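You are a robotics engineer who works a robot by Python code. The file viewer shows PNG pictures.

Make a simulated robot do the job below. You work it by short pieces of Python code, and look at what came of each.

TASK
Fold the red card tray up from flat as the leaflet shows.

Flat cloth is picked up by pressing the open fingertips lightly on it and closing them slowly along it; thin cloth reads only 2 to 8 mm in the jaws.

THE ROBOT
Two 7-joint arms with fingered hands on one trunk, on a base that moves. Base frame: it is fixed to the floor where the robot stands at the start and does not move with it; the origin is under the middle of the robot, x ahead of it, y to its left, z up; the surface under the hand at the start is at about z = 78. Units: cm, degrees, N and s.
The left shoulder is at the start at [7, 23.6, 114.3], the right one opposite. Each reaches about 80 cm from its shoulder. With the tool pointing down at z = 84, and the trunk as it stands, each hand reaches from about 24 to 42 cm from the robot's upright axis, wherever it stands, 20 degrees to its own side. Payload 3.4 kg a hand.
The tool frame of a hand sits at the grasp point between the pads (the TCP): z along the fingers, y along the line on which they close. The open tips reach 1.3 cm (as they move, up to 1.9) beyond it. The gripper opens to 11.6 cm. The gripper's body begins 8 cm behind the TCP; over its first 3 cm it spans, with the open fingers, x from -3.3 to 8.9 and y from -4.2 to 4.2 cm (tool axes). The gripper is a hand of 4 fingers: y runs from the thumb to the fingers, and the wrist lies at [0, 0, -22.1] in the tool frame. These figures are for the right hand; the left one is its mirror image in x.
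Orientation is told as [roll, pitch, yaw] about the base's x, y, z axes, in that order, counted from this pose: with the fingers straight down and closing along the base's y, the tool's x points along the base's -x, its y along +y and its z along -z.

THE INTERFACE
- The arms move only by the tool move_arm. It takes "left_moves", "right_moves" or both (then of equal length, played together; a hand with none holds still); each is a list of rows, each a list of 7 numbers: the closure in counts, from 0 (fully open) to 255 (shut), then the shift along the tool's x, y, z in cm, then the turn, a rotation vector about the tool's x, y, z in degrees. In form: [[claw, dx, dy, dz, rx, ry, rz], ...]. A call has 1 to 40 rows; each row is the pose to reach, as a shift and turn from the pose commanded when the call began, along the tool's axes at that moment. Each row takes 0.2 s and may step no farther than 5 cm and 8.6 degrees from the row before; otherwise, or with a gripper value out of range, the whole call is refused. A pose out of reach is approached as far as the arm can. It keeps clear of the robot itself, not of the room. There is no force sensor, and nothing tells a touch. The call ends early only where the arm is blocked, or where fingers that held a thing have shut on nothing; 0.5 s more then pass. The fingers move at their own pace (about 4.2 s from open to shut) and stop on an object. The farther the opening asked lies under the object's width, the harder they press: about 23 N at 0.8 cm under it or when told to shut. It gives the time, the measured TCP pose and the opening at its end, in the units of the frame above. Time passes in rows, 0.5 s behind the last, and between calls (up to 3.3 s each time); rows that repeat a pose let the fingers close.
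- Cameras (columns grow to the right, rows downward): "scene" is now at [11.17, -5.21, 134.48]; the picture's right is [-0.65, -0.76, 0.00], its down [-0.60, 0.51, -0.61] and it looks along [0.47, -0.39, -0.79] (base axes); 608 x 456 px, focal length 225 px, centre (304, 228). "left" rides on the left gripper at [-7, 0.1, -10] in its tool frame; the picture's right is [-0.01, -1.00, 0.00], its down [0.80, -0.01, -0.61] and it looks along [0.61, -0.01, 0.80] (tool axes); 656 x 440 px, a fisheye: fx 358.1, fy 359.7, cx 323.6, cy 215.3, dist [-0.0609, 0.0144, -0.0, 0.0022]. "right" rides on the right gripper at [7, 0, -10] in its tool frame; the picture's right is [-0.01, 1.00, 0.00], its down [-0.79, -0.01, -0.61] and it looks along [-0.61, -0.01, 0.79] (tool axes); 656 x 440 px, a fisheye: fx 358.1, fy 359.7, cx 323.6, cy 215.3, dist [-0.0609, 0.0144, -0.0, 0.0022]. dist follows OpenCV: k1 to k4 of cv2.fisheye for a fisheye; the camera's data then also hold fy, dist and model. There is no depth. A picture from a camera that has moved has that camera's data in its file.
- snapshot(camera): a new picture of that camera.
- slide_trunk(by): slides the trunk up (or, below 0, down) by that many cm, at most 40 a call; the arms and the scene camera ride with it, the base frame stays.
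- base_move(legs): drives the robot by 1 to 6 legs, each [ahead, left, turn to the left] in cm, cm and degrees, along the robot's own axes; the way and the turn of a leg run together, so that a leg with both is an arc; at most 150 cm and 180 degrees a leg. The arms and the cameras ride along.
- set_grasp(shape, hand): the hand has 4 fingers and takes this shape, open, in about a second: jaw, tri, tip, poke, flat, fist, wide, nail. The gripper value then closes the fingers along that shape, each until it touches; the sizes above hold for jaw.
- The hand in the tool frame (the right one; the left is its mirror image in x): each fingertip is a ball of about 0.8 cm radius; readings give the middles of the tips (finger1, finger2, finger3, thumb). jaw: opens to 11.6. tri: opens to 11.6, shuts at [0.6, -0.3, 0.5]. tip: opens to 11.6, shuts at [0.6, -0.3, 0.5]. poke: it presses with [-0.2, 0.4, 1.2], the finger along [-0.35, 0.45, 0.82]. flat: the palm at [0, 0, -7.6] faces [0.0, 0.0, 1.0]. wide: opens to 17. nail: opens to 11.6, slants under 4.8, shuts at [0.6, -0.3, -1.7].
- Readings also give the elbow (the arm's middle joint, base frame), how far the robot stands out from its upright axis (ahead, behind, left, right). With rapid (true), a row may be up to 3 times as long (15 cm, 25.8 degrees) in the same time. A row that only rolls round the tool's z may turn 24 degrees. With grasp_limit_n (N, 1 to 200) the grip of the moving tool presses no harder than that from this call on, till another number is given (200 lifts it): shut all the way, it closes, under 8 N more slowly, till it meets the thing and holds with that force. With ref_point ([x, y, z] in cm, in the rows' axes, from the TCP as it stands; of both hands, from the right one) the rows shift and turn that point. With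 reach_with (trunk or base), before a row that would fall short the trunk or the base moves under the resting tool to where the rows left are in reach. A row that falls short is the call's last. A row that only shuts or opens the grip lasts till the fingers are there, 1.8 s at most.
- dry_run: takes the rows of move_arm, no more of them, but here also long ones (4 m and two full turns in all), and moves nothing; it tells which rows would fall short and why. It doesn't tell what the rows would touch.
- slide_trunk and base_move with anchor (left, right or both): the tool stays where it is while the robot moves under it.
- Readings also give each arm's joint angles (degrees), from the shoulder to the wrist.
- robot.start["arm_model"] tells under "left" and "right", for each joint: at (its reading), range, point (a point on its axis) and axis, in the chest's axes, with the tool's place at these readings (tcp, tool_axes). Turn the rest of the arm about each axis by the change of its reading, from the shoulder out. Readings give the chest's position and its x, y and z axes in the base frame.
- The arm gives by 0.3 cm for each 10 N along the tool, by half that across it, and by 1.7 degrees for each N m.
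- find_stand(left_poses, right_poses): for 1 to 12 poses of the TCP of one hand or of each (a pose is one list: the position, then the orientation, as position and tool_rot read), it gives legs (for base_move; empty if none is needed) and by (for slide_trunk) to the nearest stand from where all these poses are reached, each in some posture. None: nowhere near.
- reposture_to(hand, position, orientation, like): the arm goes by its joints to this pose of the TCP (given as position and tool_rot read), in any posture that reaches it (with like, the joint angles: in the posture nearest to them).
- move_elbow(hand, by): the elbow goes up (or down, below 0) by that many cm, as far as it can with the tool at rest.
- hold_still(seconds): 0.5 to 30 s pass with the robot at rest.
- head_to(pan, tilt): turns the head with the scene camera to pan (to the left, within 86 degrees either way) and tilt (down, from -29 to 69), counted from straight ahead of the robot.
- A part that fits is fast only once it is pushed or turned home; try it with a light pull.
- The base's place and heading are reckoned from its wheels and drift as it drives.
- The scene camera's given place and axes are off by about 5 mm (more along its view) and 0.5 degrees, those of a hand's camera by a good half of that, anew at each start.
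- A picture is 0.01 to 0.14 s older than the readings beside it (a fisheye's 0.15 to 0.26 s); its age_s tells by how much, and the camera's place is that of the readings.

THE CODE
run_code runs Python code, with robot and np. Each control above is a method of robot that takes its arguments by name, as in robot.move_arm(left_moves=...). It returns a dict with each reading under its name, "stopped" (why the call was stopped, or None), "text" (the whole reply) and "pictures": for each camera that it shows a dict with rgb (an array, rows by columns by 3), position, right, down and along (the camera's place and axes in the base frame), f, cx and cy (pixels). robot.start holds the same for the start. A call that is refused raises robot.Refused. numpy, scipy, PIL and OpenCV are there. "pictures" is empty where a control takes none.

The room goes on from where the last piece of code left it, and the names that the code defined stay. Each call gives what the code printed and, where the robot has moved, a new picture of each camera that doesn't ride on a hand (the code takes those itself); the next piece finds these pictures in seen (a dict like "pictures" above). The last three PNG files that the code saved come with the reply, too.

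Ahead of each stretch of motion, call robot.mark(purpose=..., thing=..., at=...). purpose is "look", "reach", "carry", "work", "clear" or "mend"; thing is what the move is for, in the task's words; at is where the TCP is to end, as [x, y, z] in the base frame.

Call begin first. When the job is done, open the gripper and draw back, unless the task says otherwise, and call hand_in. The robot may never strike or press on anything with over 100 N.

Request:
begin()

```text
The code runs in /workdir/runs/start0.
clock: 0.0
left_position: [45.46, -6.36, 106.53]
left_tool_rot: [0.1, 0.0, 0.0]
left_finger_gap: 11.59
left_shape: jaw
left_fingertips: [[-1.88, 6.56, 0.53], [1.88, 6.6, 0.52], [1.87, -6.68, 0.47], [-1.89, -6.62, 0.44]]
left_joint angles: [97.3, -1.0, -71.9, 70.3, -89.1, 109.2, -17.4]
left_elbow: [34.05, 20.23, 118.86]
right_position: [31.39, -46.96, 103.93]
right_tool_rot: [-0.1, 0.0, -0.1]
right_finger_gap: 11.61
right_shape: jaw
right_fingertips: [[1.94, 6.54, 0.46], [-1.9, 6.55, 0.49], [-1.91, -6.65, 0.48], [1.88, -6.59, 0.54]]
right_joint angles: [20.9, 140.4, -31.2, 115.9, -47.2, 71.4, 85.2]
right_elbow: [2.11, -42.15, 133.91]
trunk travel left (down, up): [-65.0, 29.0]
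robot x, y, heading: [0.11, 0.09, -0.1]
stands out: [55.1, 26.3, 29.3, 54.6]
chest position: [0.18, -0.15, 114.28]
chest axes: [[1.0, 0.0, -0.0021], [0.0, 1.0, 0.0017], [0.0021, -0.0017, 1.0]]
head pan, tilt: [-40.2, 52.2]
at 0 s; pictures: scene
```

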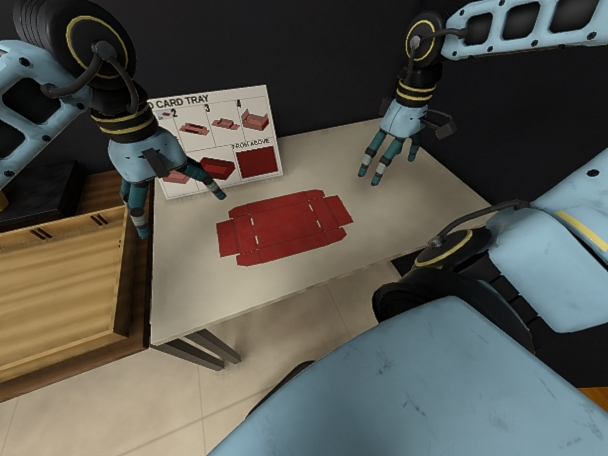

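```python
from PIL import Image
import cv2, json
print({k:(v if k not in('pictures','text') else None) for k,v in robot.start.items()})
def snap(cam, name=None, scale=1):
    r=robot.snapshot(camera=cam)
    p=r['pictures'][cam]
    if name:
        im=Image.fromarray(p['rgb'])
        if scale!=1: im=im.resize((im.width*scale,im.height*scale),Image.LANCZOS)
        im.save(name)
    return p
S0=snap('scene','s.png',3); L0=snap('left','l.png',2); R0=snap('right','r.png',2)
for p in (S0,L0,R0): print({k:v for k,v in p.items() if k!='rgb'})
```

```text
{'stopped': None, 'text': None, 'clock': 0.0, 'left_position': [45.46, -6.36, 106.53], 'left_tool_rot': [0.1, 0.0, 0.0], 'left_finger_gap': 11.59, 'left_shape': 'jaw', 'left_fingertips': [[-1.88, 6.56, 0.53], [1.88, 6.6, 0.52], [1.87, -6.68, 0.47], [-1.89, -6.62, 0.44]], 'left_joint angles': [97.3, -1.0, -71.9, 70.3, -89.1, 109.2, -17.4], 'left_elbow': [34.05, 20.23, 118.86], 'right_position': [31.39, -46.96, 103.93], 'right_tool_rot': [-0.1, 0.0, -0.1], 'right_finger_gap': 11.61, 'right_shape': 'jaw', 'right_fingertips': [[1.94, 6.54, 0.46], [-1.9, 6.55, 0.49], [-1.91, -6.65, 0.48], [1.88, -6.59, 0.54]], 'right_joint angles': [20.9, 140.4, -31.2, 115.9, -47.2, 71.4, 85.2], 'right_elbow': [2.11, -42.15, 133.91], 'trunk travel left (down, up)': [-65.0, 29.0], 'robot x, y, heading': [0.11, 0.09, -0.1], 'stands out': [55.1, 26.3, 29.3, 54.6], 'chest position': [0.18, -0.15, 114.28], 'chest axes': [[1.0, 0.0, -0.0021], [0.0, 1.0, 0.0017], [0.0021, -0.0017, 1.0]], 'head pan, tilt': [-40.2, 52.2], 'pictures': None, 'arm_model': {'left': {'at': [97.28, -0.99, -71.95, 70.29, -89.05, 109.23, -17.39], 'range': [[-66.0, 170.0], [-23.0, 147.0], [-147.0, 147.0], [2.0, 144.0], [-164.0, 164.0], [-115.0, 115.0], [-172.0, 172.0]], 'point':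 [[6.76, 17.11, -0.01], [6.76, 23.8, -0.02], [14.89, 23.66, 1.04], [33.72, 20.61, 4.39], [39.18, 12.75, 7.67], [44.99, -5.83, 14.53], [45.01, -5.85, 9.03]], 'axis': [[0.0, -1.0, 0.0017], [-0.1289, 0.0017, 0.9917], [-0.9915, 0.017, -0.1289], [0.1172, -0.3115, -0.943], [-0.2815, 0.9002, -0.3323], [0.9542, 0.2992, 0.0023], [-0.0031, 0.0023, 1.0]], 'slides': [False, False, False, False, False, False, False], 'tcp': [45.06, -5.88, -7.62], 'tool_axes': [[-1.0, -0.0004, -0.0031], [-0.0004, 1.0, -0.0023], [0.0031, -0.0023, -1.0]]}, 'right': {'at': [20.94, 140.39, -31.23, 115.86, -47.22, 71.4, 85.24], 'range': [[-66.0, 170.0], [-23.0, 147.0], [-147.0, 147.0], [2.0, 144.0], [-164.0, 164.0], [-115.0, 115.0], [-172.0, 172.0]], 'point': [[6.76, -16.72, 0.05], [6.76, -23.41, 0.06], [4.49, -28.63, 5.97], [1.81, -41.96, 19.76], [11.43, -44.9, 18.56], [30.95, -46.59, 12.07], [30.97, -46.61, 6.57]], 'axis': [[0.0, -1.0, 0.0017], [-0.9332, -0.0006, -0.3594], [-0.2769, -0.6363, 0.72], [0.288, 0.66, 0.6939], [0.9457, -0.0819, -0.3146], [0.0849, 0.9964, -0.0041], [0.0043, -0.0045, -1.0]], 'slides': [False, False, False, False, False, False, False], 'tcp': [31.04, -46.69, -10.08], 'tool_axes': [[-1.0, 0.0019, -0.0043], [0.0019, 1.0, -0.0045], [0.0043, -0.0045, -1.0]]}}}
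{'position': array([ 11.17,  -5.21, 134.48]), 'right': array([-6.457e-01, -7.636e-01,  1.000e-04]), 'down': array([-0.6044,  0.5111, -0.6111]), 'along': array([ 0.4666, -0.3946, -0.7916]), 'f': 225.0, 'cx': 304.0, 'cy': 228.0, 'age_s': 0.073}
{'position': array([ 52.49,  -6.2 , 116.58]), 'right': array([ 9.5e-03, -1.0e+00,  5.0e-04]), 'down': array([-0.7942, -0.0072,  0.6076]), 'along': array([-0.6076, -0.0062, -0.7942]), 'f': 358.1, 'cx': 323.6, 'cy': 215.3, 'fy': 359.7, 'dist': array([-0.0609,  0.0144, -0.    ,  0.0022]), 'model': 'fisheye', 'age_s': 0.217}
{'position': array([ 24.54, -46.97, 113.97]), 'right': array([ 0.0121,  0.9999, -0.0014]), 'down': array([ 0.7958, -0.0088,  0.6054]), 'along': array([ 0.6054, -0.0085, -0.7958]), 'f': 358.1, 'cx': 323.6, 'cy': 215.3, 'fy': 359.7, 'dist': array([-0.0609,  0.0144, -0.    ,  0.0022]), 'model': 'fisheye', 'age_s': 0.218}
at 0 s; pictures: s.png, l.png, r.png
```

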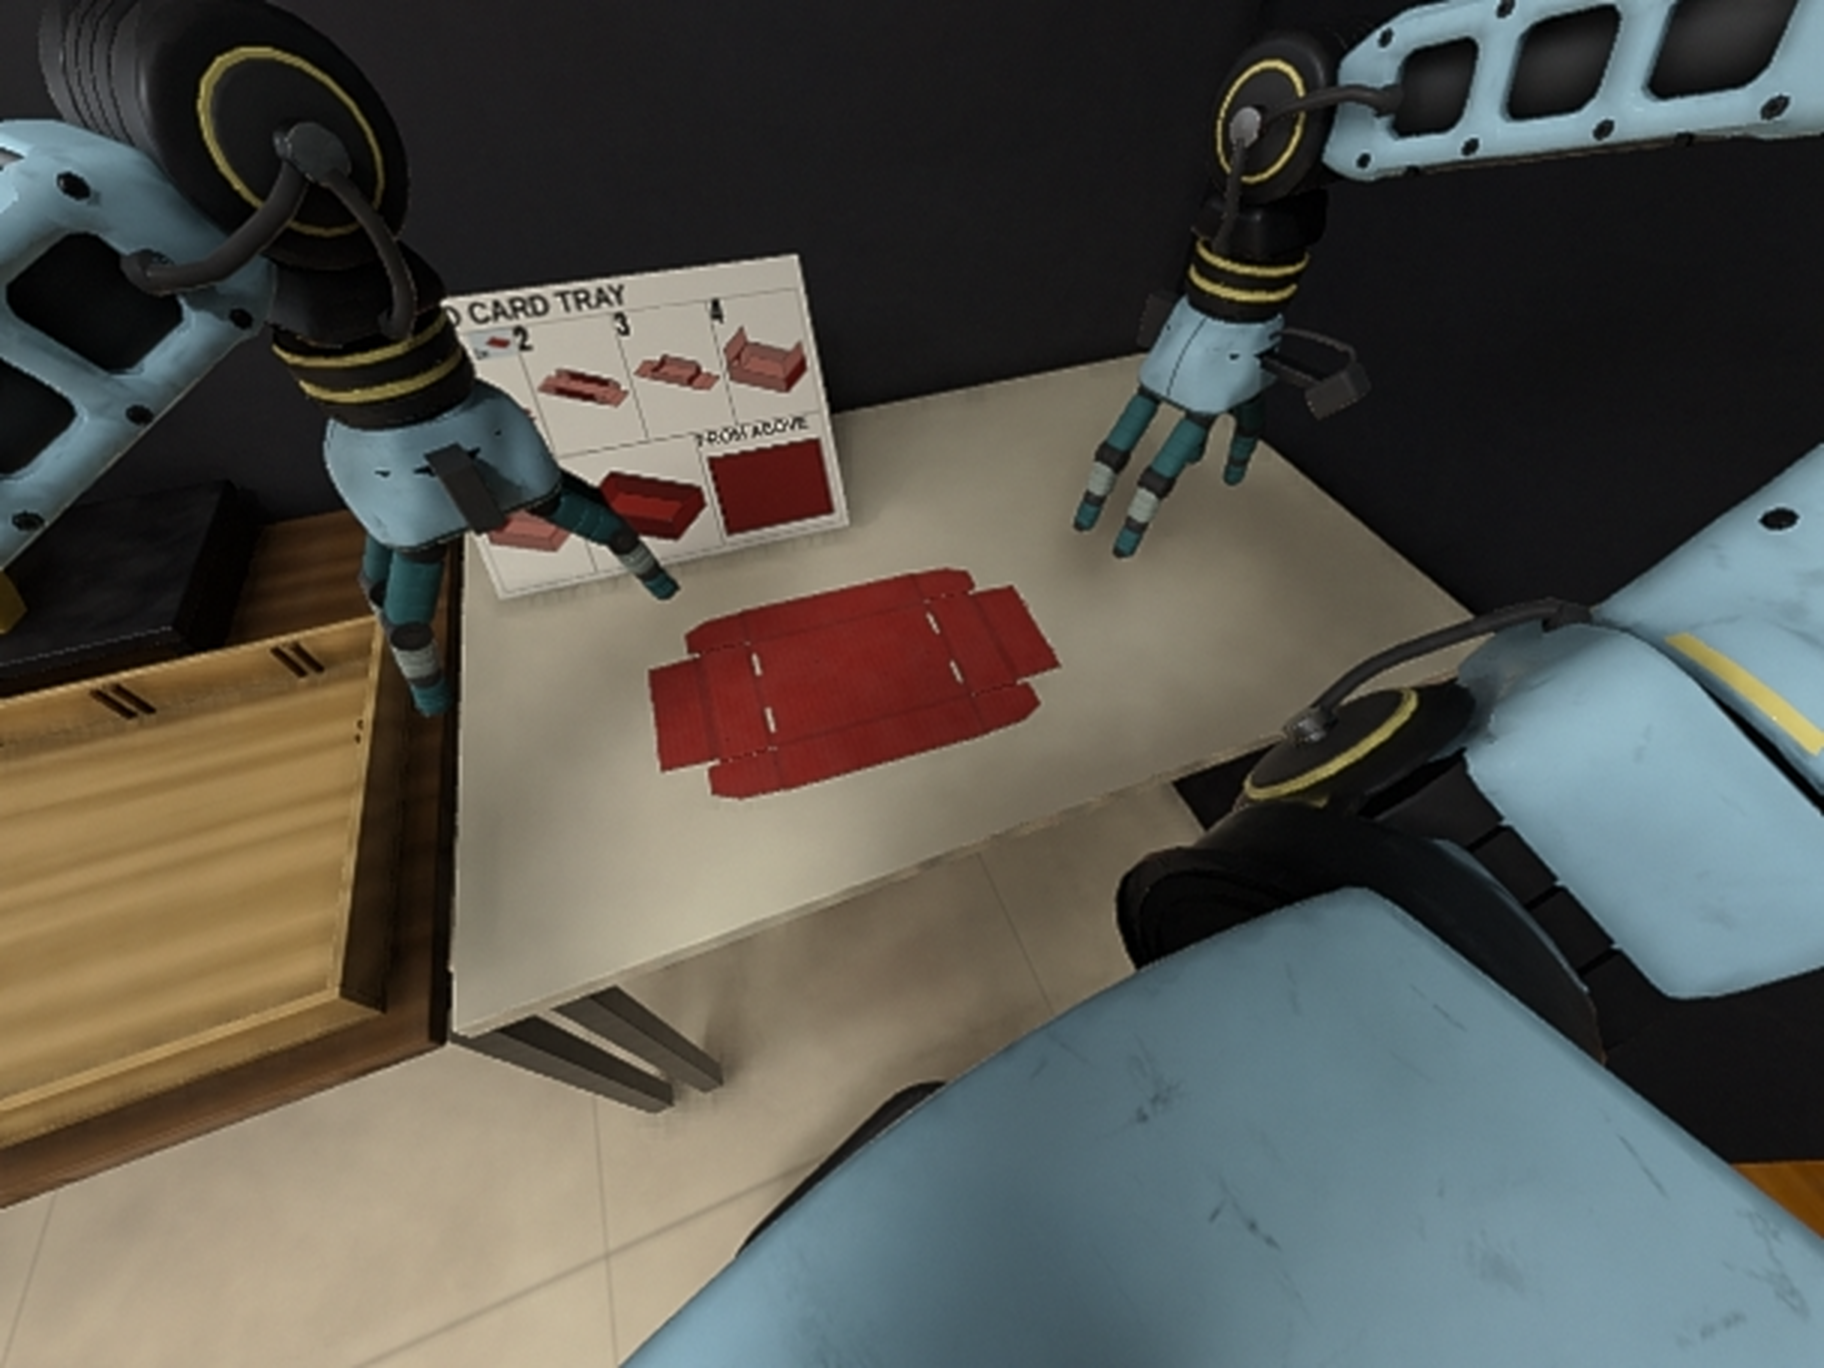

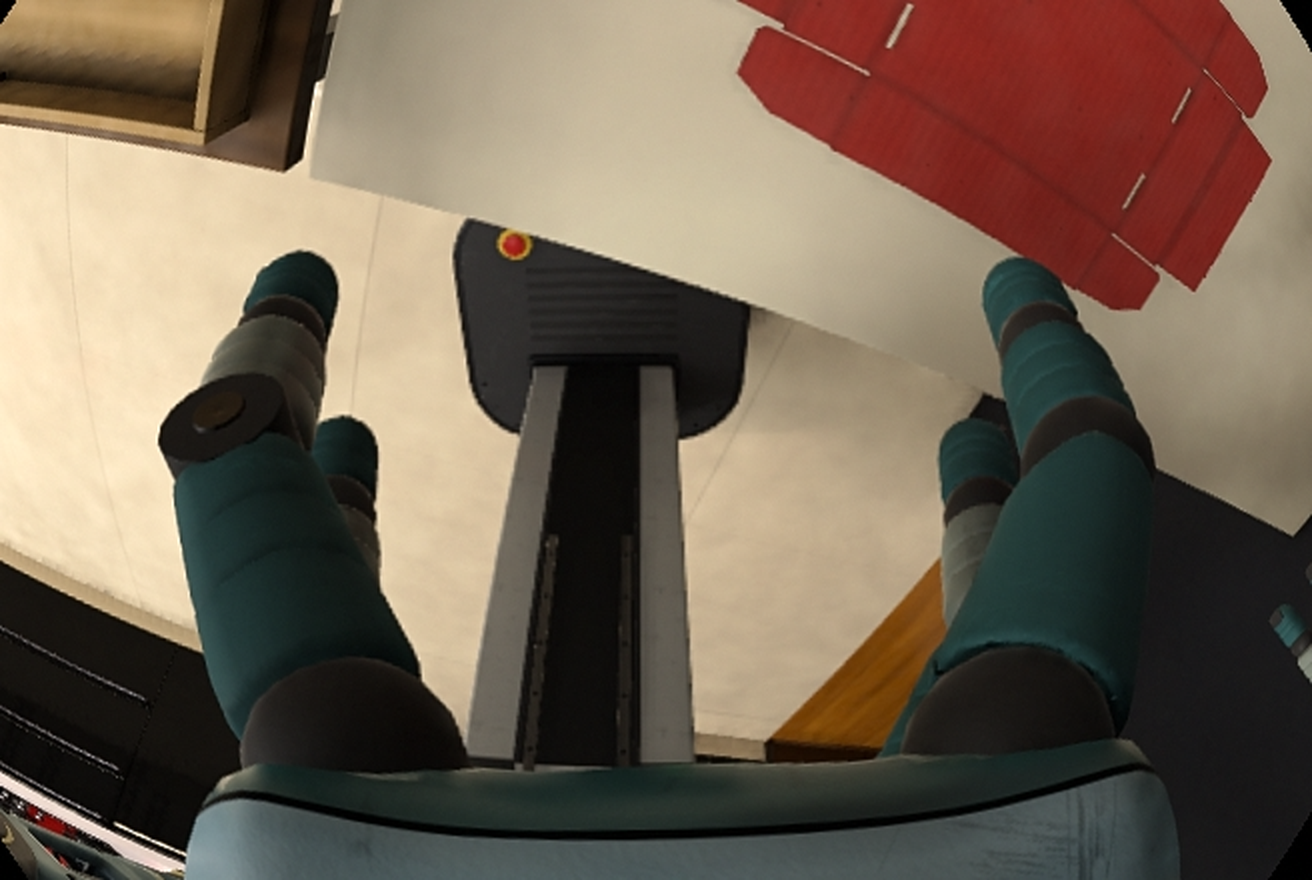

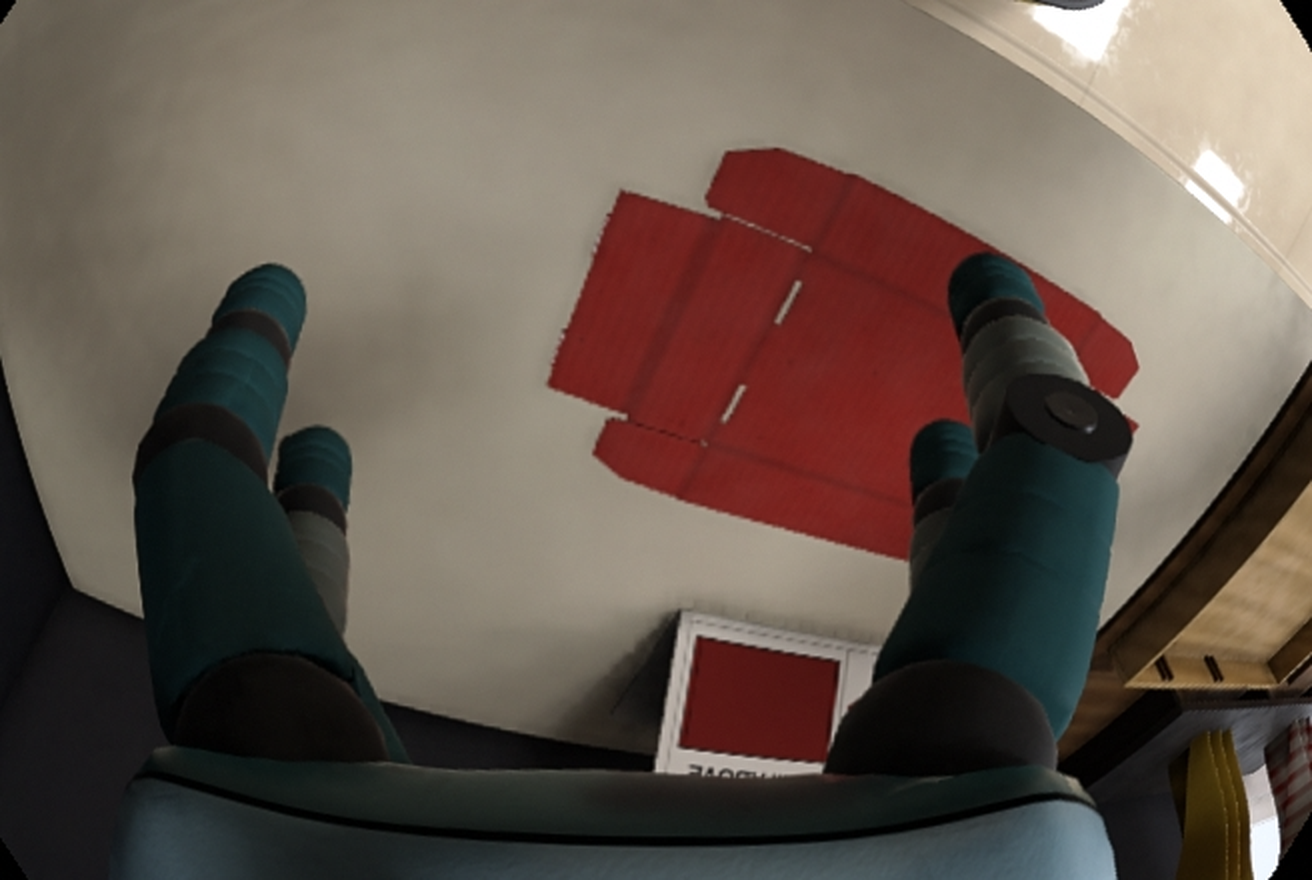

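```python
def ray(p,u,v):
    u=np.asarray(u,float);v=np.asarray(v,float)
    x=(u-p['cx'])/p['f']; y=(v-p['cy'])/p.get('fy',p['f'])
    if p.get('model')=='fisheye':
        k=p['dist']; rd=np.hypot(x,y); th=rd.copy()
        for _ in range(20):
            f=th*(1+k[0]*th**2+k[1]*th**4+k[2]*th**6+k[3]*th**8)-rd
            df=1+3*k[0]*th**2+5*k[1]*th**4+7*k[2]*th**6+9*k[3]*th**8
            th=th-f/df
        s=np.sin(th)/np.maximum(rd,1e-9); d=np.stack([x*s,y*s,np.cos(th)],-1)
    else:
        d=np.stack([x,y,np.ones_like(x)],-1)
    M=np.array([p['right'],p['down'],p['along']])
    d=d@M
    return d/np.linalg.norm(d,axis=-1,keepdims=True)
def proj(p,P):
    P=np.asarray(P,float)
    M=np.array([p['right'],p['down'],p['along']])
    c=(P-p['position'])@M.T
    if p.get('model')=='fisheye':
        k=p['dist']; r=np.hypot(c[...,0],c[...,1]); th=np.arctan2(r,c[...,2])
        rd=th*(1+k[0]*th**2+k[1]*th**4+k[2]*th**6+k[3]*th**8)
        s=rd/np.maximum(r,1e-9)
        return np.stack([p['cx']+p['f']*c[...,0]*s,p['cy']+p['fy']*c[...,1]*s],-1)
    return np.stack([p['cx']+p['f']*c[...,0]/c[...,2],p['cy']+p['f']*c[...,1]/c[...,2]],-1)
def onz(p,u,v,z):
    d=ray(p,u,v); t=(z-p['position'][2])/d[...,2]
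    return p['position']+d*np.asarray(t)[...,None]
def tri(obs):
    A=np.zeros((3,3));b=np.zeros(3)
    for p,u,v in obs:
        d=ray(p,u,v);N=np.eye(3)-np.outer(d,d);A+=N;b+=N@p['position']
    X=np.linalg.solve(A,b)
    return X,[float(np.linalg.norm(np.cross(X-p['position'],ray(p,u,v)))) for p,u,v in obs]
def avg(cam,n=6):
    ps=[snap(cam) for _ in range(n)]
    p=dict(ps[-1]); p['rgb']=np.mean([q['rgb'].astype(float) for q in ps],0).round().astype(np.uint8); return p
def crop(p,box,s,name):
    im=Image.fromarray(p['rgb']).crop(box); im.resize((im.width*s,im.height*s),Image.BICUBIC).save(name)
S0=avg('scene');L0=avg('left');R0=avg('right')
crop(S0,(140,75,300,205),9,'a.png')
u2=lambda u,s:(u+.5)/s-.5
for nm,s,l,r in [('endR near',(1061,665),(1195,291),(622,190)),('endR far',(1012,586),(1272,160),(548,384)),('floor RN',(968,694),(1113,234),(811,250)),('floor RF',(921,600),(1204,69),(706,444))]:
    print(nm,tri([(S0,u2(s[0],3),u2(s[1],3)),(L0,u2(l[0],2),u2(l[1],2)),(R0,u2(r[0],2),u2(r[1],2))]),tri([(L0,u2(l[0],2),u2(l[1],2)),(R0,u2(r[0],2),u2(r[1],2))]))
def ortho(p,z,x0=10,x1=70,y0=-60,y1=10,s=16):
    xs=x1-(np.arange((x1-x0)*s)+.5)/s; ys=y1-(np.arange((y1-y0)*s)+.5)/s
    X,Y=np.meshgrid(xs,ys,indexing='ij')
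    uv=proj(p,np.stack([X,Y,np.full_like(X,z)],-1)).astype(np.float32)
    return cv2.remap(p['rgb'],uv[...,0],uv[...,1],cv2.INTER_CUBIC)
Image.fromarray(ortho(S0,78)).save('b.png')
Image.fromarray((ortho(L0,78)*.5+ortho(R0,78)*.5).astype(np.uint8)).save('c.png')
```

```text
endR near (array([ 36.52427856, -48.41476046,  77.24911232]), [0.41691776581725176, 0.3261777671143962, 0.17128954811408986]) (array([ 36.43392889, -48.59053339,  77.44275558]), [0.11187122984426628, 0.11187122984426236])
endR far (array([ 48.82335624, -53.30641223,  77.23417635]), [0.5266679520063989, 0.3807860125882414, 0.1966603631790725]) (array([ 48.71496917, -53.51088702,  77.4652888 ]), [0.09585311581612022, 0.09585311581611693])
floor RN (array([ 39.94614493, -37.82865782,  77.412438  ]), [0.5204067760391073, 0.34264325582623234, 0.27004619176690375]) (array([ 39.75956545, -38.11582206,  77.52968944]), [0.03956572499989897, 0.03956572499990542])
floor RF (array([ 53.65123263, -43.23264632,  77.38762421]), [0.6689522590642415, 0.4042277783334199, 0.3593459684329]) (array([ 53.40260773, -43.58236376,  77.47759242]), [0.008430086496925707, 0.008430086496929525])
at 0 s; pictures: a.png, b.png, c.png
```

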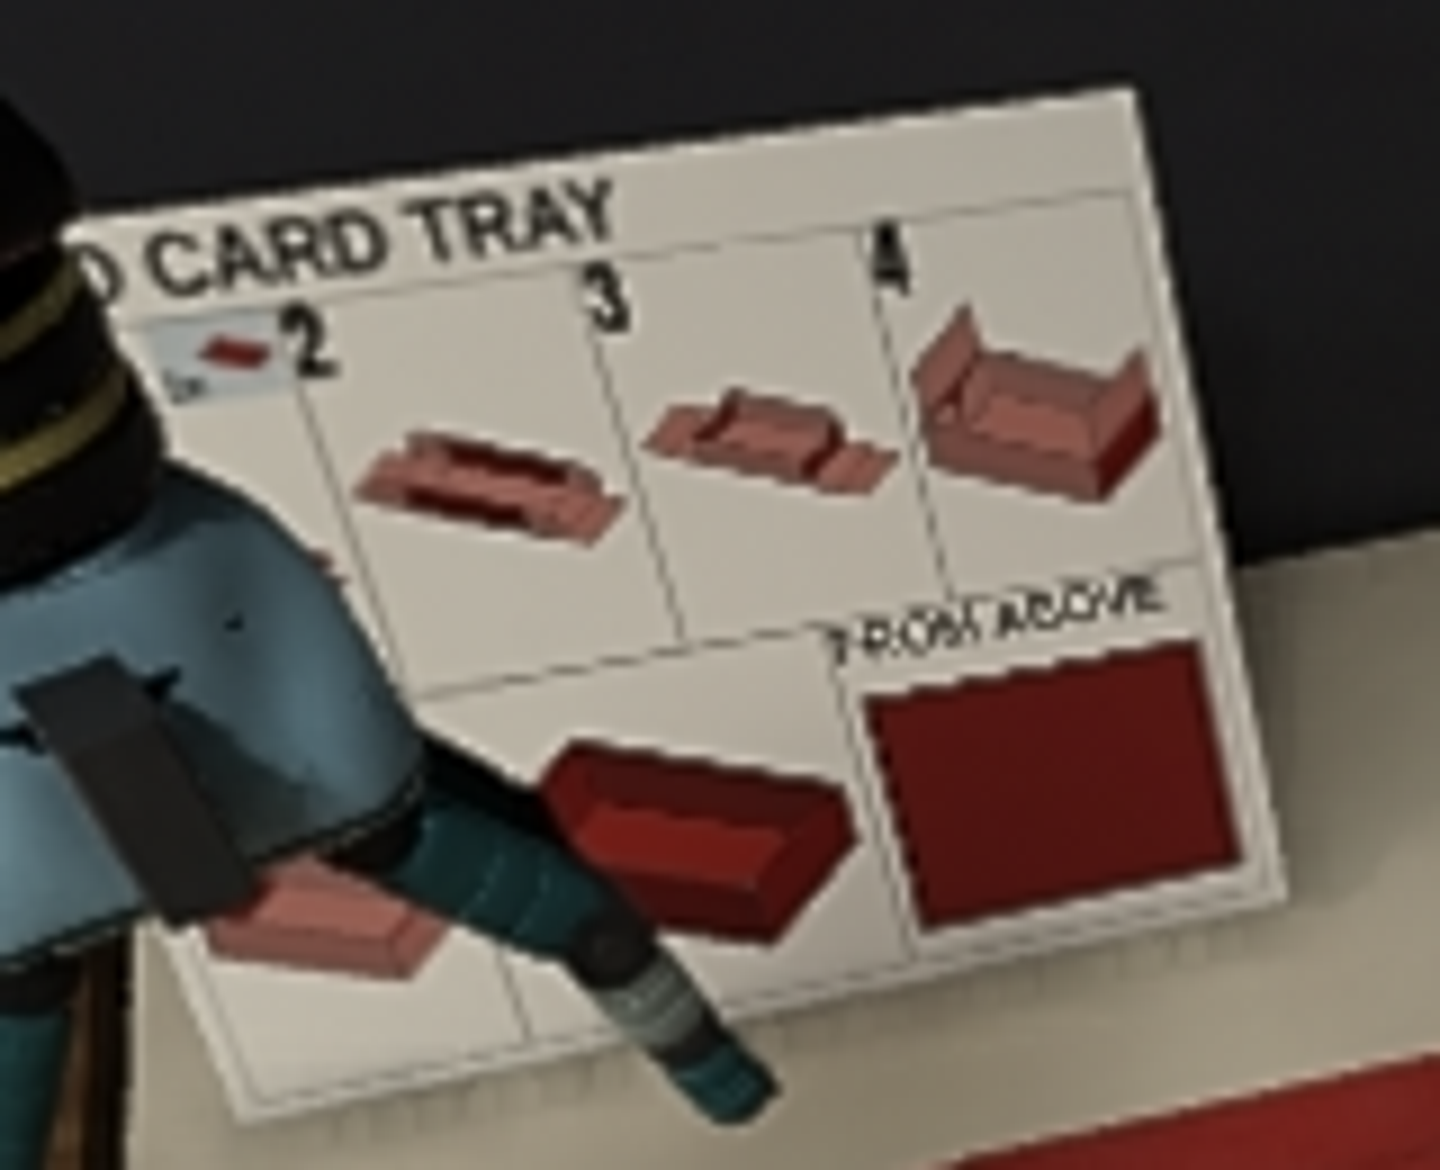

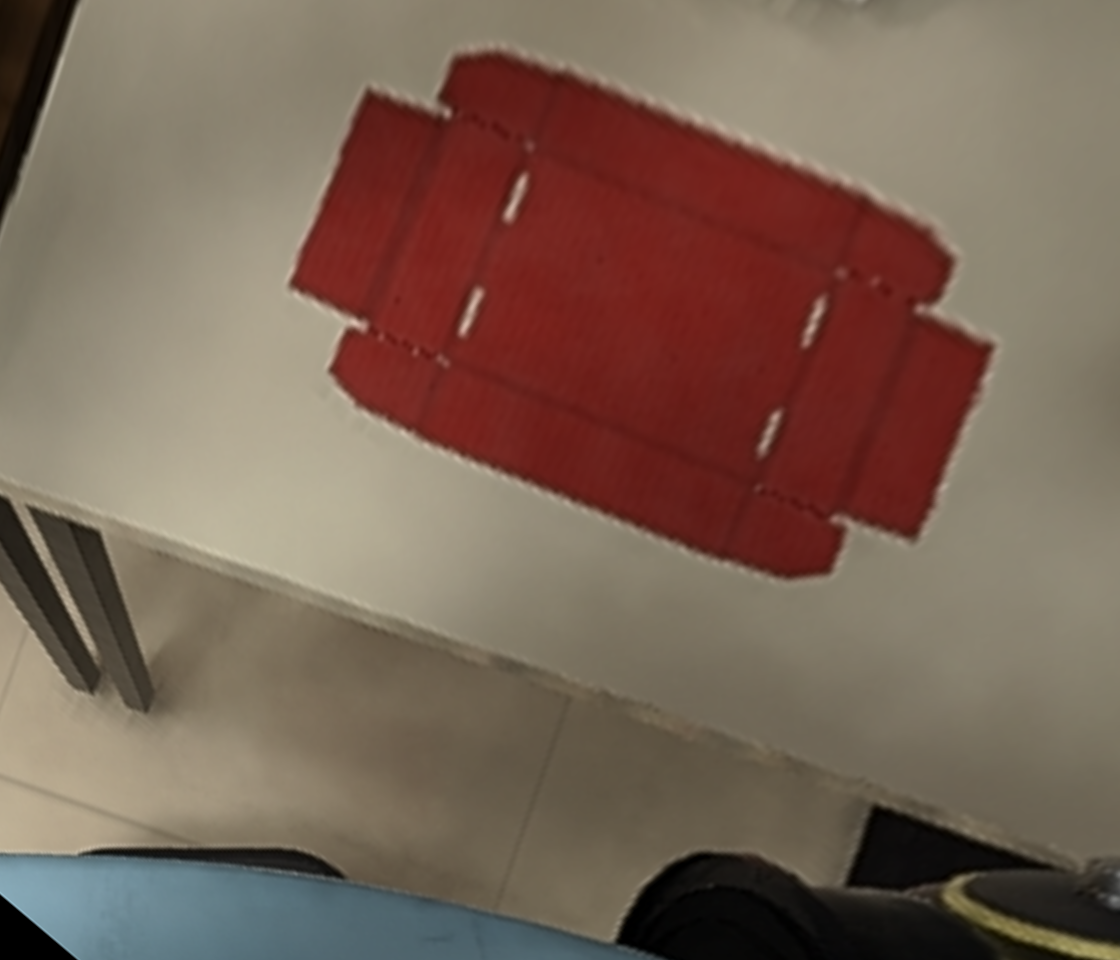

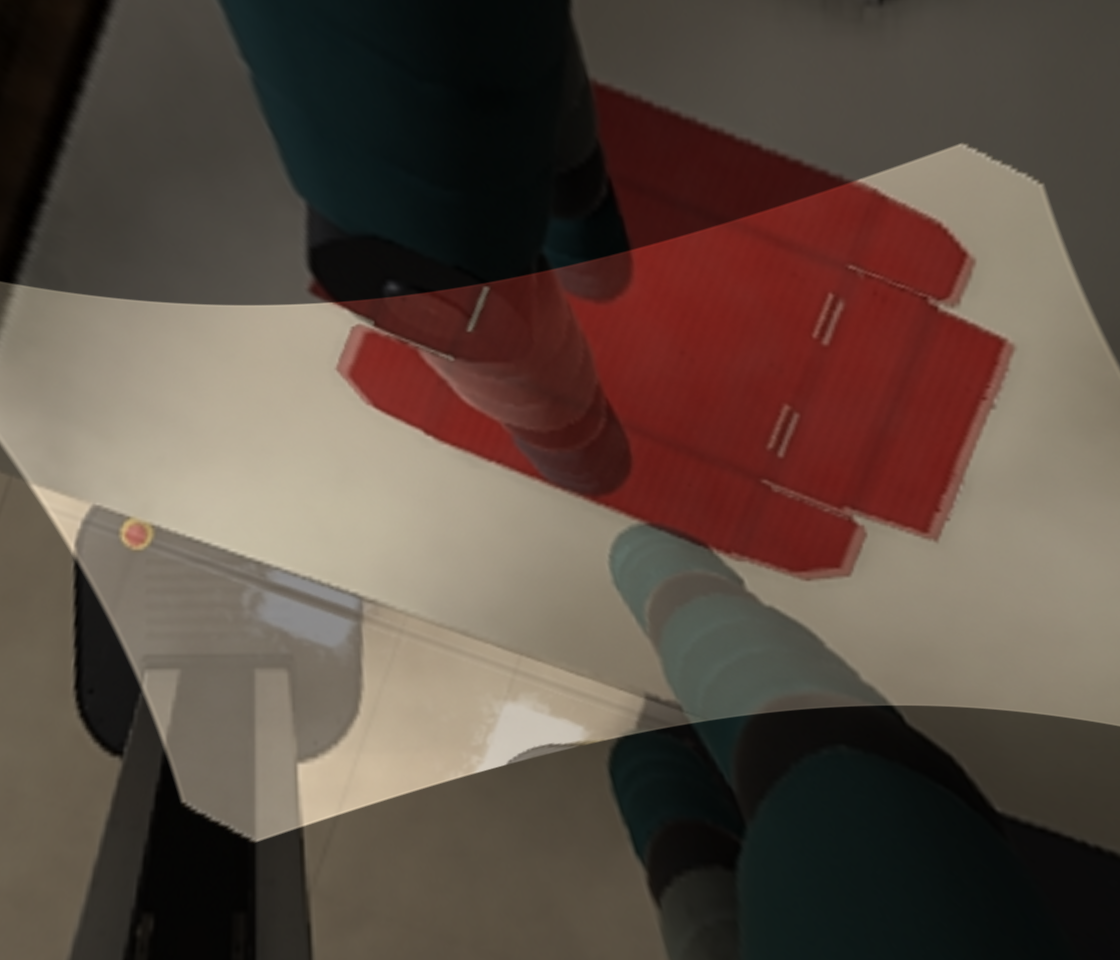

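```python
from PIL import ImageDraw
class F: pass
def frame(c,deg):
    f=F(); a=np.radians(deg); f.c=np.array(c,float); f.deg=deg
    f.R=np.array([[np.cos(a),-np.sin(a),0],[np.sin(a),np.cos(a),0],[0,0,1]]); return f
T=frame([50.6,-30.9,77.45],-21.8)   # tray axes: X away from robot, Y to the left along the length
def W(q,f=None):
    f=f or T; return np.asarray(q,float)@f.R.T+f.c
def Lc(P,f=None):
    f=f or T; return (np.asarray(P,float)-f.c)@f.R
def orthoT(p,z=0,x0=-16,x1=16,y0=-25,y1=25,s=30,gain=1,grid=True):
    xs=x1-(np.arange(int((x1-x0)*s))+.5)/s; ys=y1-(np.arange(int((y1-y0)*s))+.5)/s
    X,Y=np.meshgrid(xs,ys,indexing='ij')
    uv=proj(p,W(np.stack([X,Y,np.full_like(X,z)],-1))).astype(np.float32)
    a=cv2.remap(p['rgb'],uv[...,0],uv[...,1],cv2.INTER_CUBIC)
    im=Image.fromarray(np.clip(a*float(gain),0,255).astype(np.uint8)); d=ImageDraw.Draw(im)
    if grid:
        for x in range(int(np.ceil(x0)),int(x1)+1):
            d.line([(0,(x1-x)*s),(8,(x1-x)*s)],fill='cyan'); d.text((10,(x1-x)*s-5),str(x),fill='cyan')
            for y in range(int(np.ceil(y0)),int(y1)+1):
                if x%5==0 and y%5==0: d.ellipse([(y1-y)*s-2,(x1-x)*s-2,(y1-y)*s+2,(x1-x)*s+2],fill='cyan')
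        for y in range(int(np.ceil(y0)),int(y1)+1):
            d.line([((y1-y)*s,0),((y1-y)*s,8)],fill='cyan'); d.text(((y1-y)*s-5,10),str(y),fill='cyan')
    return im
orthoT(S0,gain=1.5).save('a.png');orthoT(L0,gain=1.2).save('b.png');orthoT(R0,gain=1.6).save('c.png')
for n,(u,v) in dict(tFL=(455,1035),tFR=(1290,738),tBR=(1140,355),tR=(1475,617),leafL=(497,599),leafR=(849,522),tL=(463,545),tB=(835,412)).items():
    P=onz(S0,u2(u,3),u2(v,3),77.3);print(n,P.round(1),Lc(P).round(1))
print(Lc([0,0,0]))
```

```text
tFL [41.7 14.8 77.3] [-25.3  39.1  -0.1]
tFR [ 15.2 -58.4  77.3] [-22.7 -38.7  -0.2]
tBR [  74.4 -109.8   77.3] [ 51.4 -64.4  -0.1]
tR [ 10.4 -90.   77.3] [-15.4 -69.8  -0.2]
leafL [86.6 -4.3 77.3] [23.6 38.  -0.2]
leafR [ 71.  -44.8  77.3] [24.1 -5.3 -0.2]
tL [99.1 -4.5 77.3] [35.2 42.5 -0.2]
tB [ 93.7 -59.1  77.3] [ 50.5 -10.2  -0.2]
[-58.45664896   9.89899957 -77.45      ]
at 0 s; pictures: a.png, b.png, c.png
```

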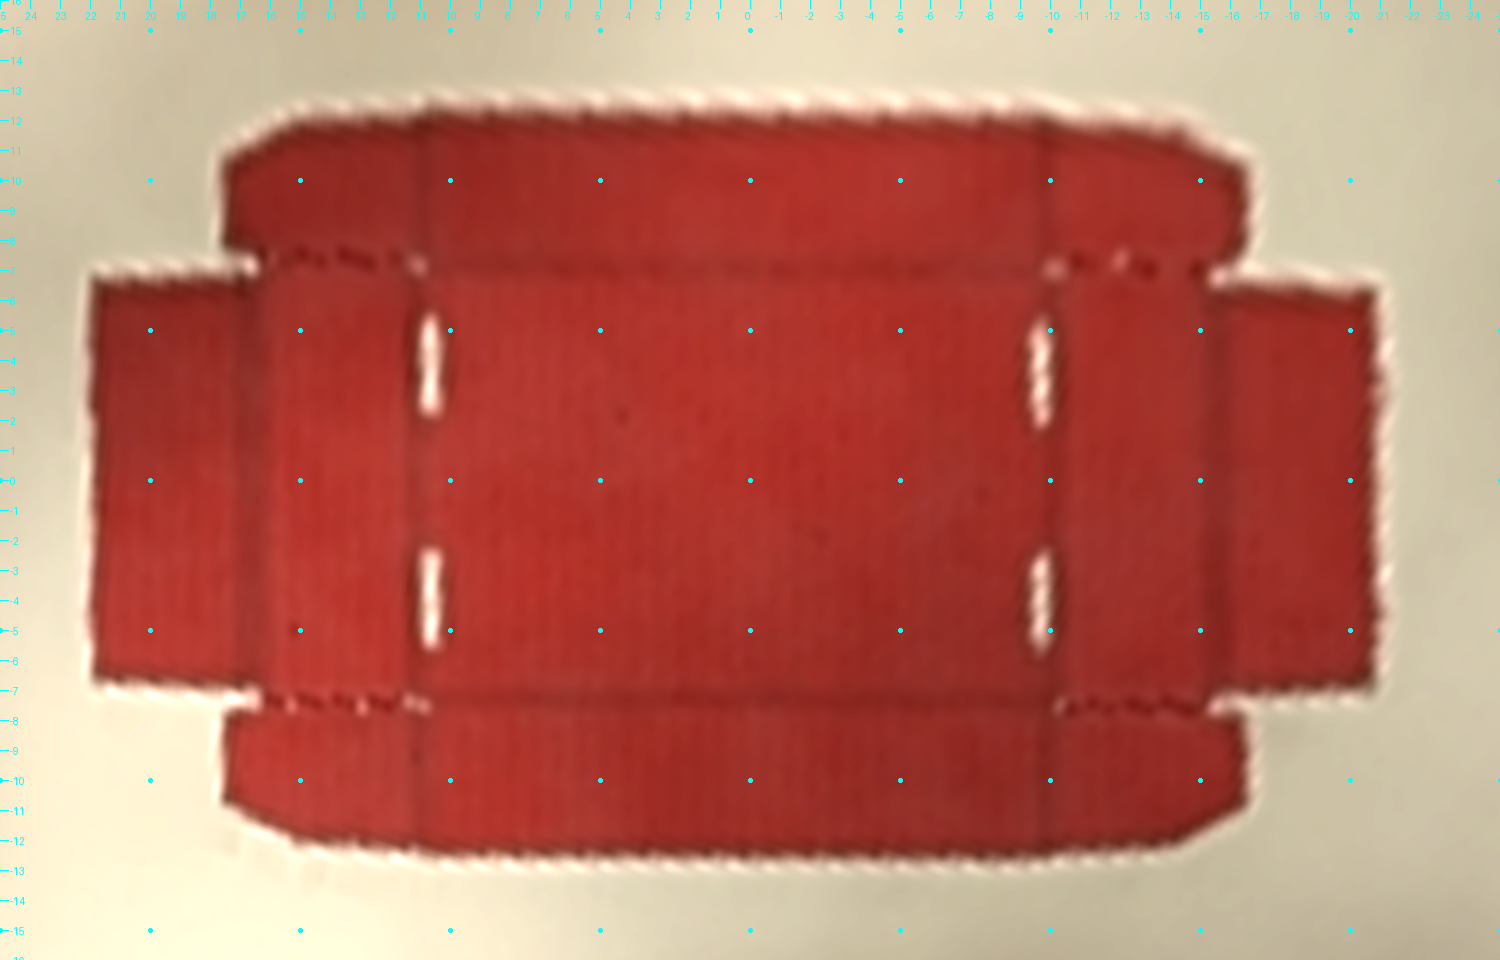

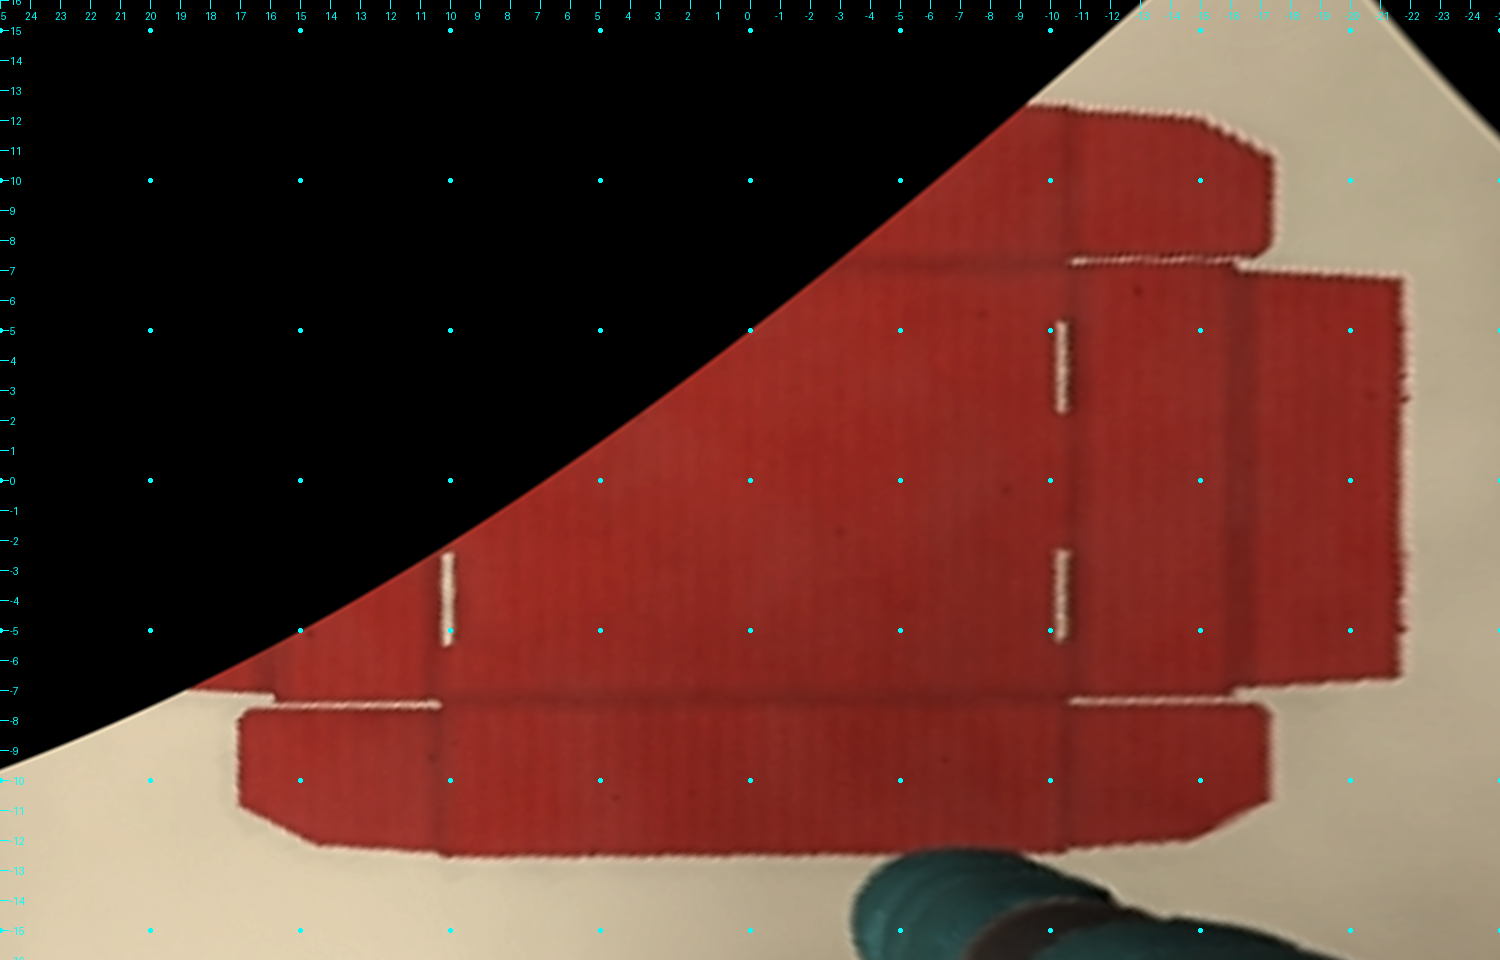

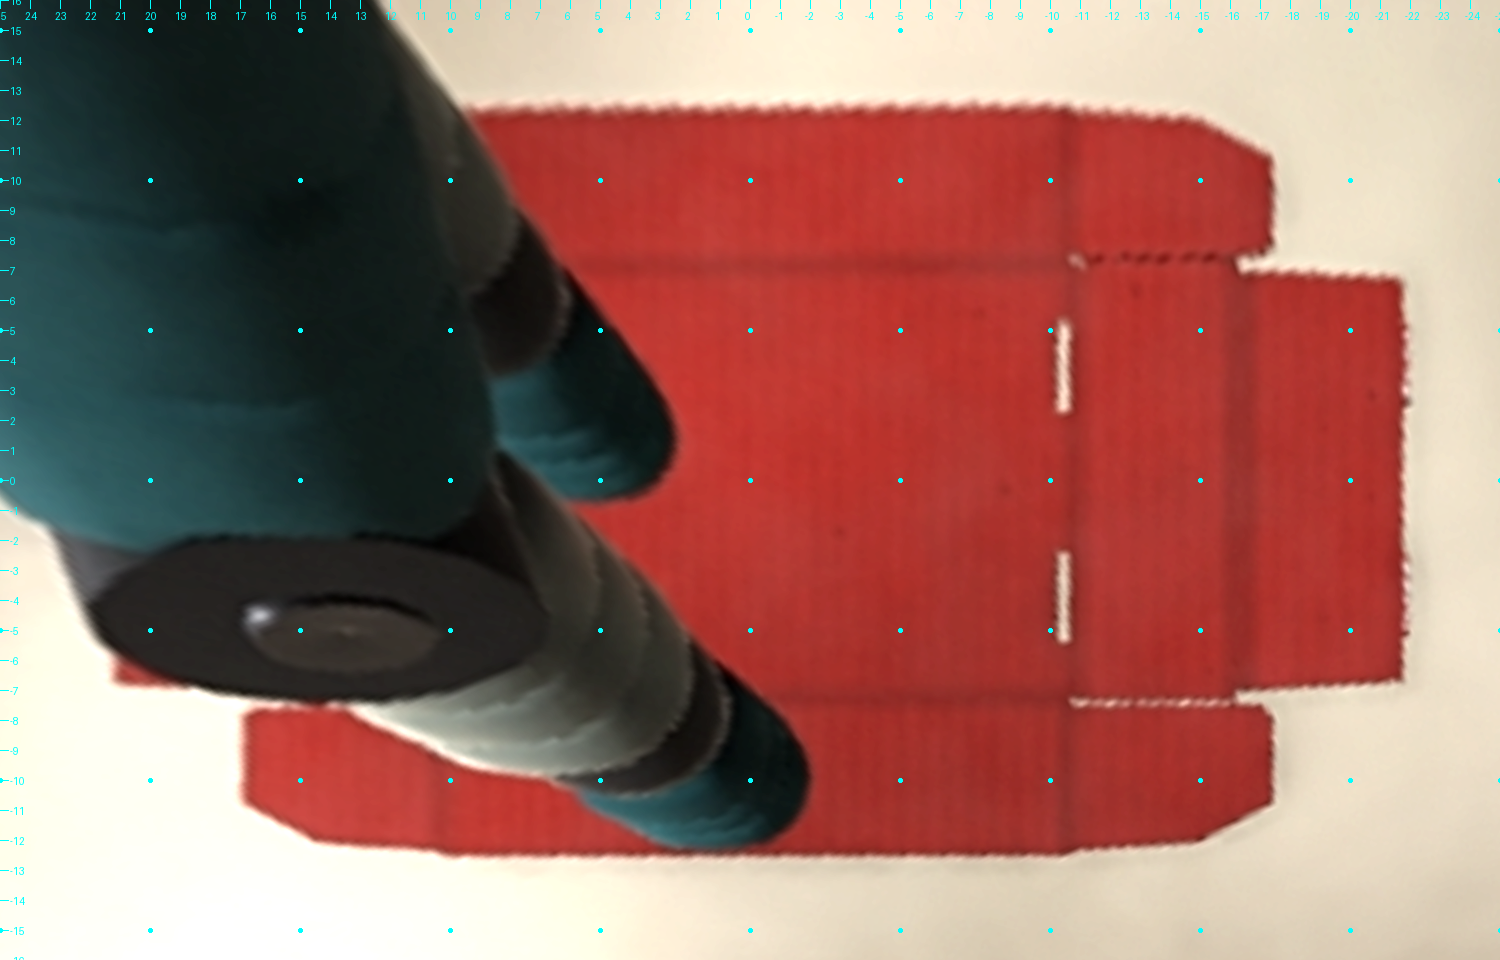

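```python
from scipy.spatial.transform import Rotation as Rot, Slerp
from scipy.optimize import least_squares
T=frame(W([0,-0.2,0]),-21.6); print(T.c)
R_DOWN=np.diag([-1.,1,-1])
def rpy2R(r): return Rot.from_euler('xyz',r,degrees=True).as_matrix()@R_DOWN
def R2rpy(R): return Rot.from_matrix(R@R_DOWN).as_euler('xyz',degrees=True)
def rx(a): return Rot.from_euler('x',a,degrees=True).as_matrix()
def ry(a): return Rot.from_euler('y',a,degrees=True).as_matrix()
def rz(a): return Rot.from_euler('z',a,degrees=True).as_matrix()
AM=robot.start['arm_model']
def fk(h,q):
    m=AM[h]; R=np.eye(3); t=np.zeros(3); pts=[]
    for i in range(7):
        p=np.array(m['point'][i]); a=np.array(m['axis'][i]); pts.append(R@p+t)
        Ri=Rot.from_rotvec(a/np.linalg.norm(a)*np.radians(q[i]-m['at'][i])).as_matrix()
        t=R@(p-Ri@p)+t; R=R@Ri
    return R@np.array(m['tcp'])+t, R@np.array(m['tool_axes']).T, np.array(pts)
def ik(h,p,R,q0,w=0.01):
    rg=np.array(AM[h]['range'])
    def f(q):
        a,B,_=fk(h,q)
        return np.r_[a-p,Rot.from_matrix(B@R.T).as_rotvec()*30,w*(q-q0)]
    s=least_squares(f,np.clip(q0,rg[:,0]+3.1,rg[:,1]-3.1),bounds=(rg[:,0]+3,rg[:,1]-3))
    return s.x,np.linalg.norm(s.fun[:6])
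q0=np.array([50,50,-50,90,-60,70,30.])
for D in (40,46):
  for X,Y,yaw in [(-12,4,90),(12,4,90),(0,22,0),(0,0,0),(0,-4,90)]:
    q,e=ik('left',np.array([D+X,Y,79-114.3]),rz(yaw)@R_DOWN,q0)
    print(D,X,Y,q.round(),round(e,2),fk('left',q)[2][3].round())
def pose6(q,R): return list(map(float,np.r_[W(q),R2rpy(T.R@R)]))
Lp=[pose6([x,y,2],rz(a)@R_DOWN) for x,y,a in [(-12,4,90),(12,4,90),(0,22,0),(0,2,0)]]
Rp=[pose6([x,-y,2],rz(a)@R_DOWN) for x,y,a in [(-12,4,90),(12,4,90),(0,22,0),(0,2,0)]]
print(robot.find_stand(left_poses=Lp,right_poses=Rp)['text'])
for n,(u,v) in dict(legF=(665,1105),legB=(715,1088)).items():
    P=onz(S0,u2(u,3),u2(v,3),0);print(n,P.round(1),Lc(P).round(1))
for n,(u,v,z) in dict(baseFL=(465,220,25),e1=(312,178,77.3),e2=(980,392,77.3),e3=(1295,535,77.3),col=(600,367,25)).items():
    P=onz(L0,u2(u,2),u2(v,2),z);print(n,P.round(1),Lc(P).round(1))
```

```text
[ 50.52572643 -31.08569717  77.45      ]
40 -12 4 [  51.   29.  -84.  125. -126.   98.   92.] 0.04 [ 27.  34. -16.]
40 12 4 [  70.   13.  -85.   68. -108.   84.   55.] 0.02 [33. 27. -9.]
40 0 22 [  56.   58.  -76.  115. -112.   84.  -34.] 0.02 [21. 46. -9.]
40 0 0 [  70.   17.  -92.   96. -110.   85.  -10.] 0.01 [32. 29. -9.]
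40 0 -4 [  65.    9.  -86.   89. -115.   89.   79.] 0.03 [ 32.  25. -11.]
46 -12 4 [  56.   28.  -82.  114. -121.   94.   84.] 0.03 [ 28.  34. -14.]
46 12 4 [  74.   -0.  -87.   38. -102.   80.   39.] 0.07 [33. 21. -7.]
46 0 22 [  62.   50.  -78.  100. -109.   83.  -41.] 0.02 [24. 43. -9.]
46 0 0 [  72.   13.  -91.   81. -107.   83.  -21.] 0.02 [33. 27. -8.]
46 0 -4 [  69.    5.  -87.   73. -110.   85.   69.] 0.02 [ 33.  23. -10.]
legs: [[15.0, -37.5, 0.0]]
by: 0.0
legF [48.8 18.2  0. ] [-19.8  45.2 -77.4]
legB [45.5 10.4  0. ] [-20.   36.8 -77.4]
baseFL [18.8 18.7 25. ] [-47.8  34.6 -52.4]
e1 [41.6 14.2 77.3] [-24.9  38.8  -0.2]
e2 [ 26.2 -30.5  77.3] [-22.8  -8.4  -0.2]
e3 [  6.4 -90.1  77.3] [-19.3 -71.1  -0.2]
col [-5.5  0.4 25. ] [-63.7   8.7 -52.4]
at 0 s; pictures: scene
```

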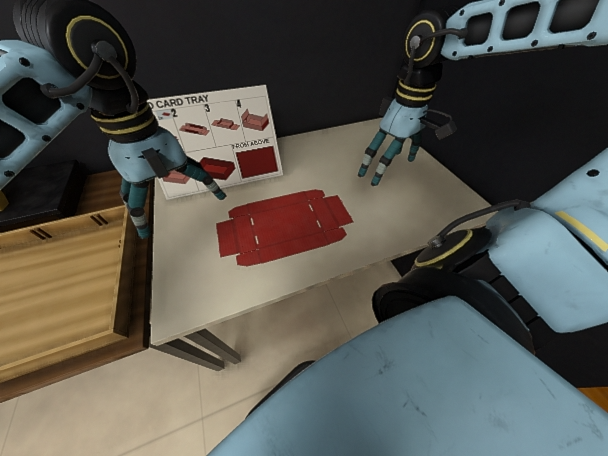

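```python
for n,(u,v) in dict(dark1=(1175,782),dark2=(1203,825),wood=(1725,1165)).items():
    P=onz(S0,u2(u,3),u2(v,3),0);print(n,P.round(1),Lc(P).round(1))
for n,(u,v,z) in dict(w1=(765,757,0),w1b=(765,740,0),w1c=(765,740,45),w1d=(765,740,75),w2=(940,560,0),w2c=(940,560,45),w2d=(940,560,75),d=(982,395,0)).items():
    P=onz(L0,u2(u,2),u2(v,2),z);print(n,P.round(1),Lc(P).round(1))
crop(L0,(330,230,530,400),5,'a.png')
```

```text
dark1 [ 30.9 -99.6   0. ] [  7.  -71.  -77.4]
dark2 [ 20.5 -95.5   0. ] [ -4.2 -71.  -77.4]
wood [ -70.  -109.4    0. ] [ -83.2 -117.2  -77.4]
w1 [-185.8  -51.5    0. ] [-212.3 -106.   -77.4]
w1b [-171.6  -49.4    0. ] [-199.8  -98.8  -77.4]
w1c [-85.1 -32.7  45. ] [-125.5  -51.4  -32.4]
w1d [-27.4 -21.6  75. ] [-76.  -19.9  -2.5]
w2 [-78.3 -84.    0. ] [-100.3  -96.6  -77.4]
w2c [-27.8 -54.   45. ] [-64.4 -50.1 -32.4]
w2d [  5.8 -34.   75. ] [-40.5 -19.1  -2.5]
d [-26.3 -79.2   0. ] [-53.7 -73.  -77.4]
at 0 s; pictures: a.png
```

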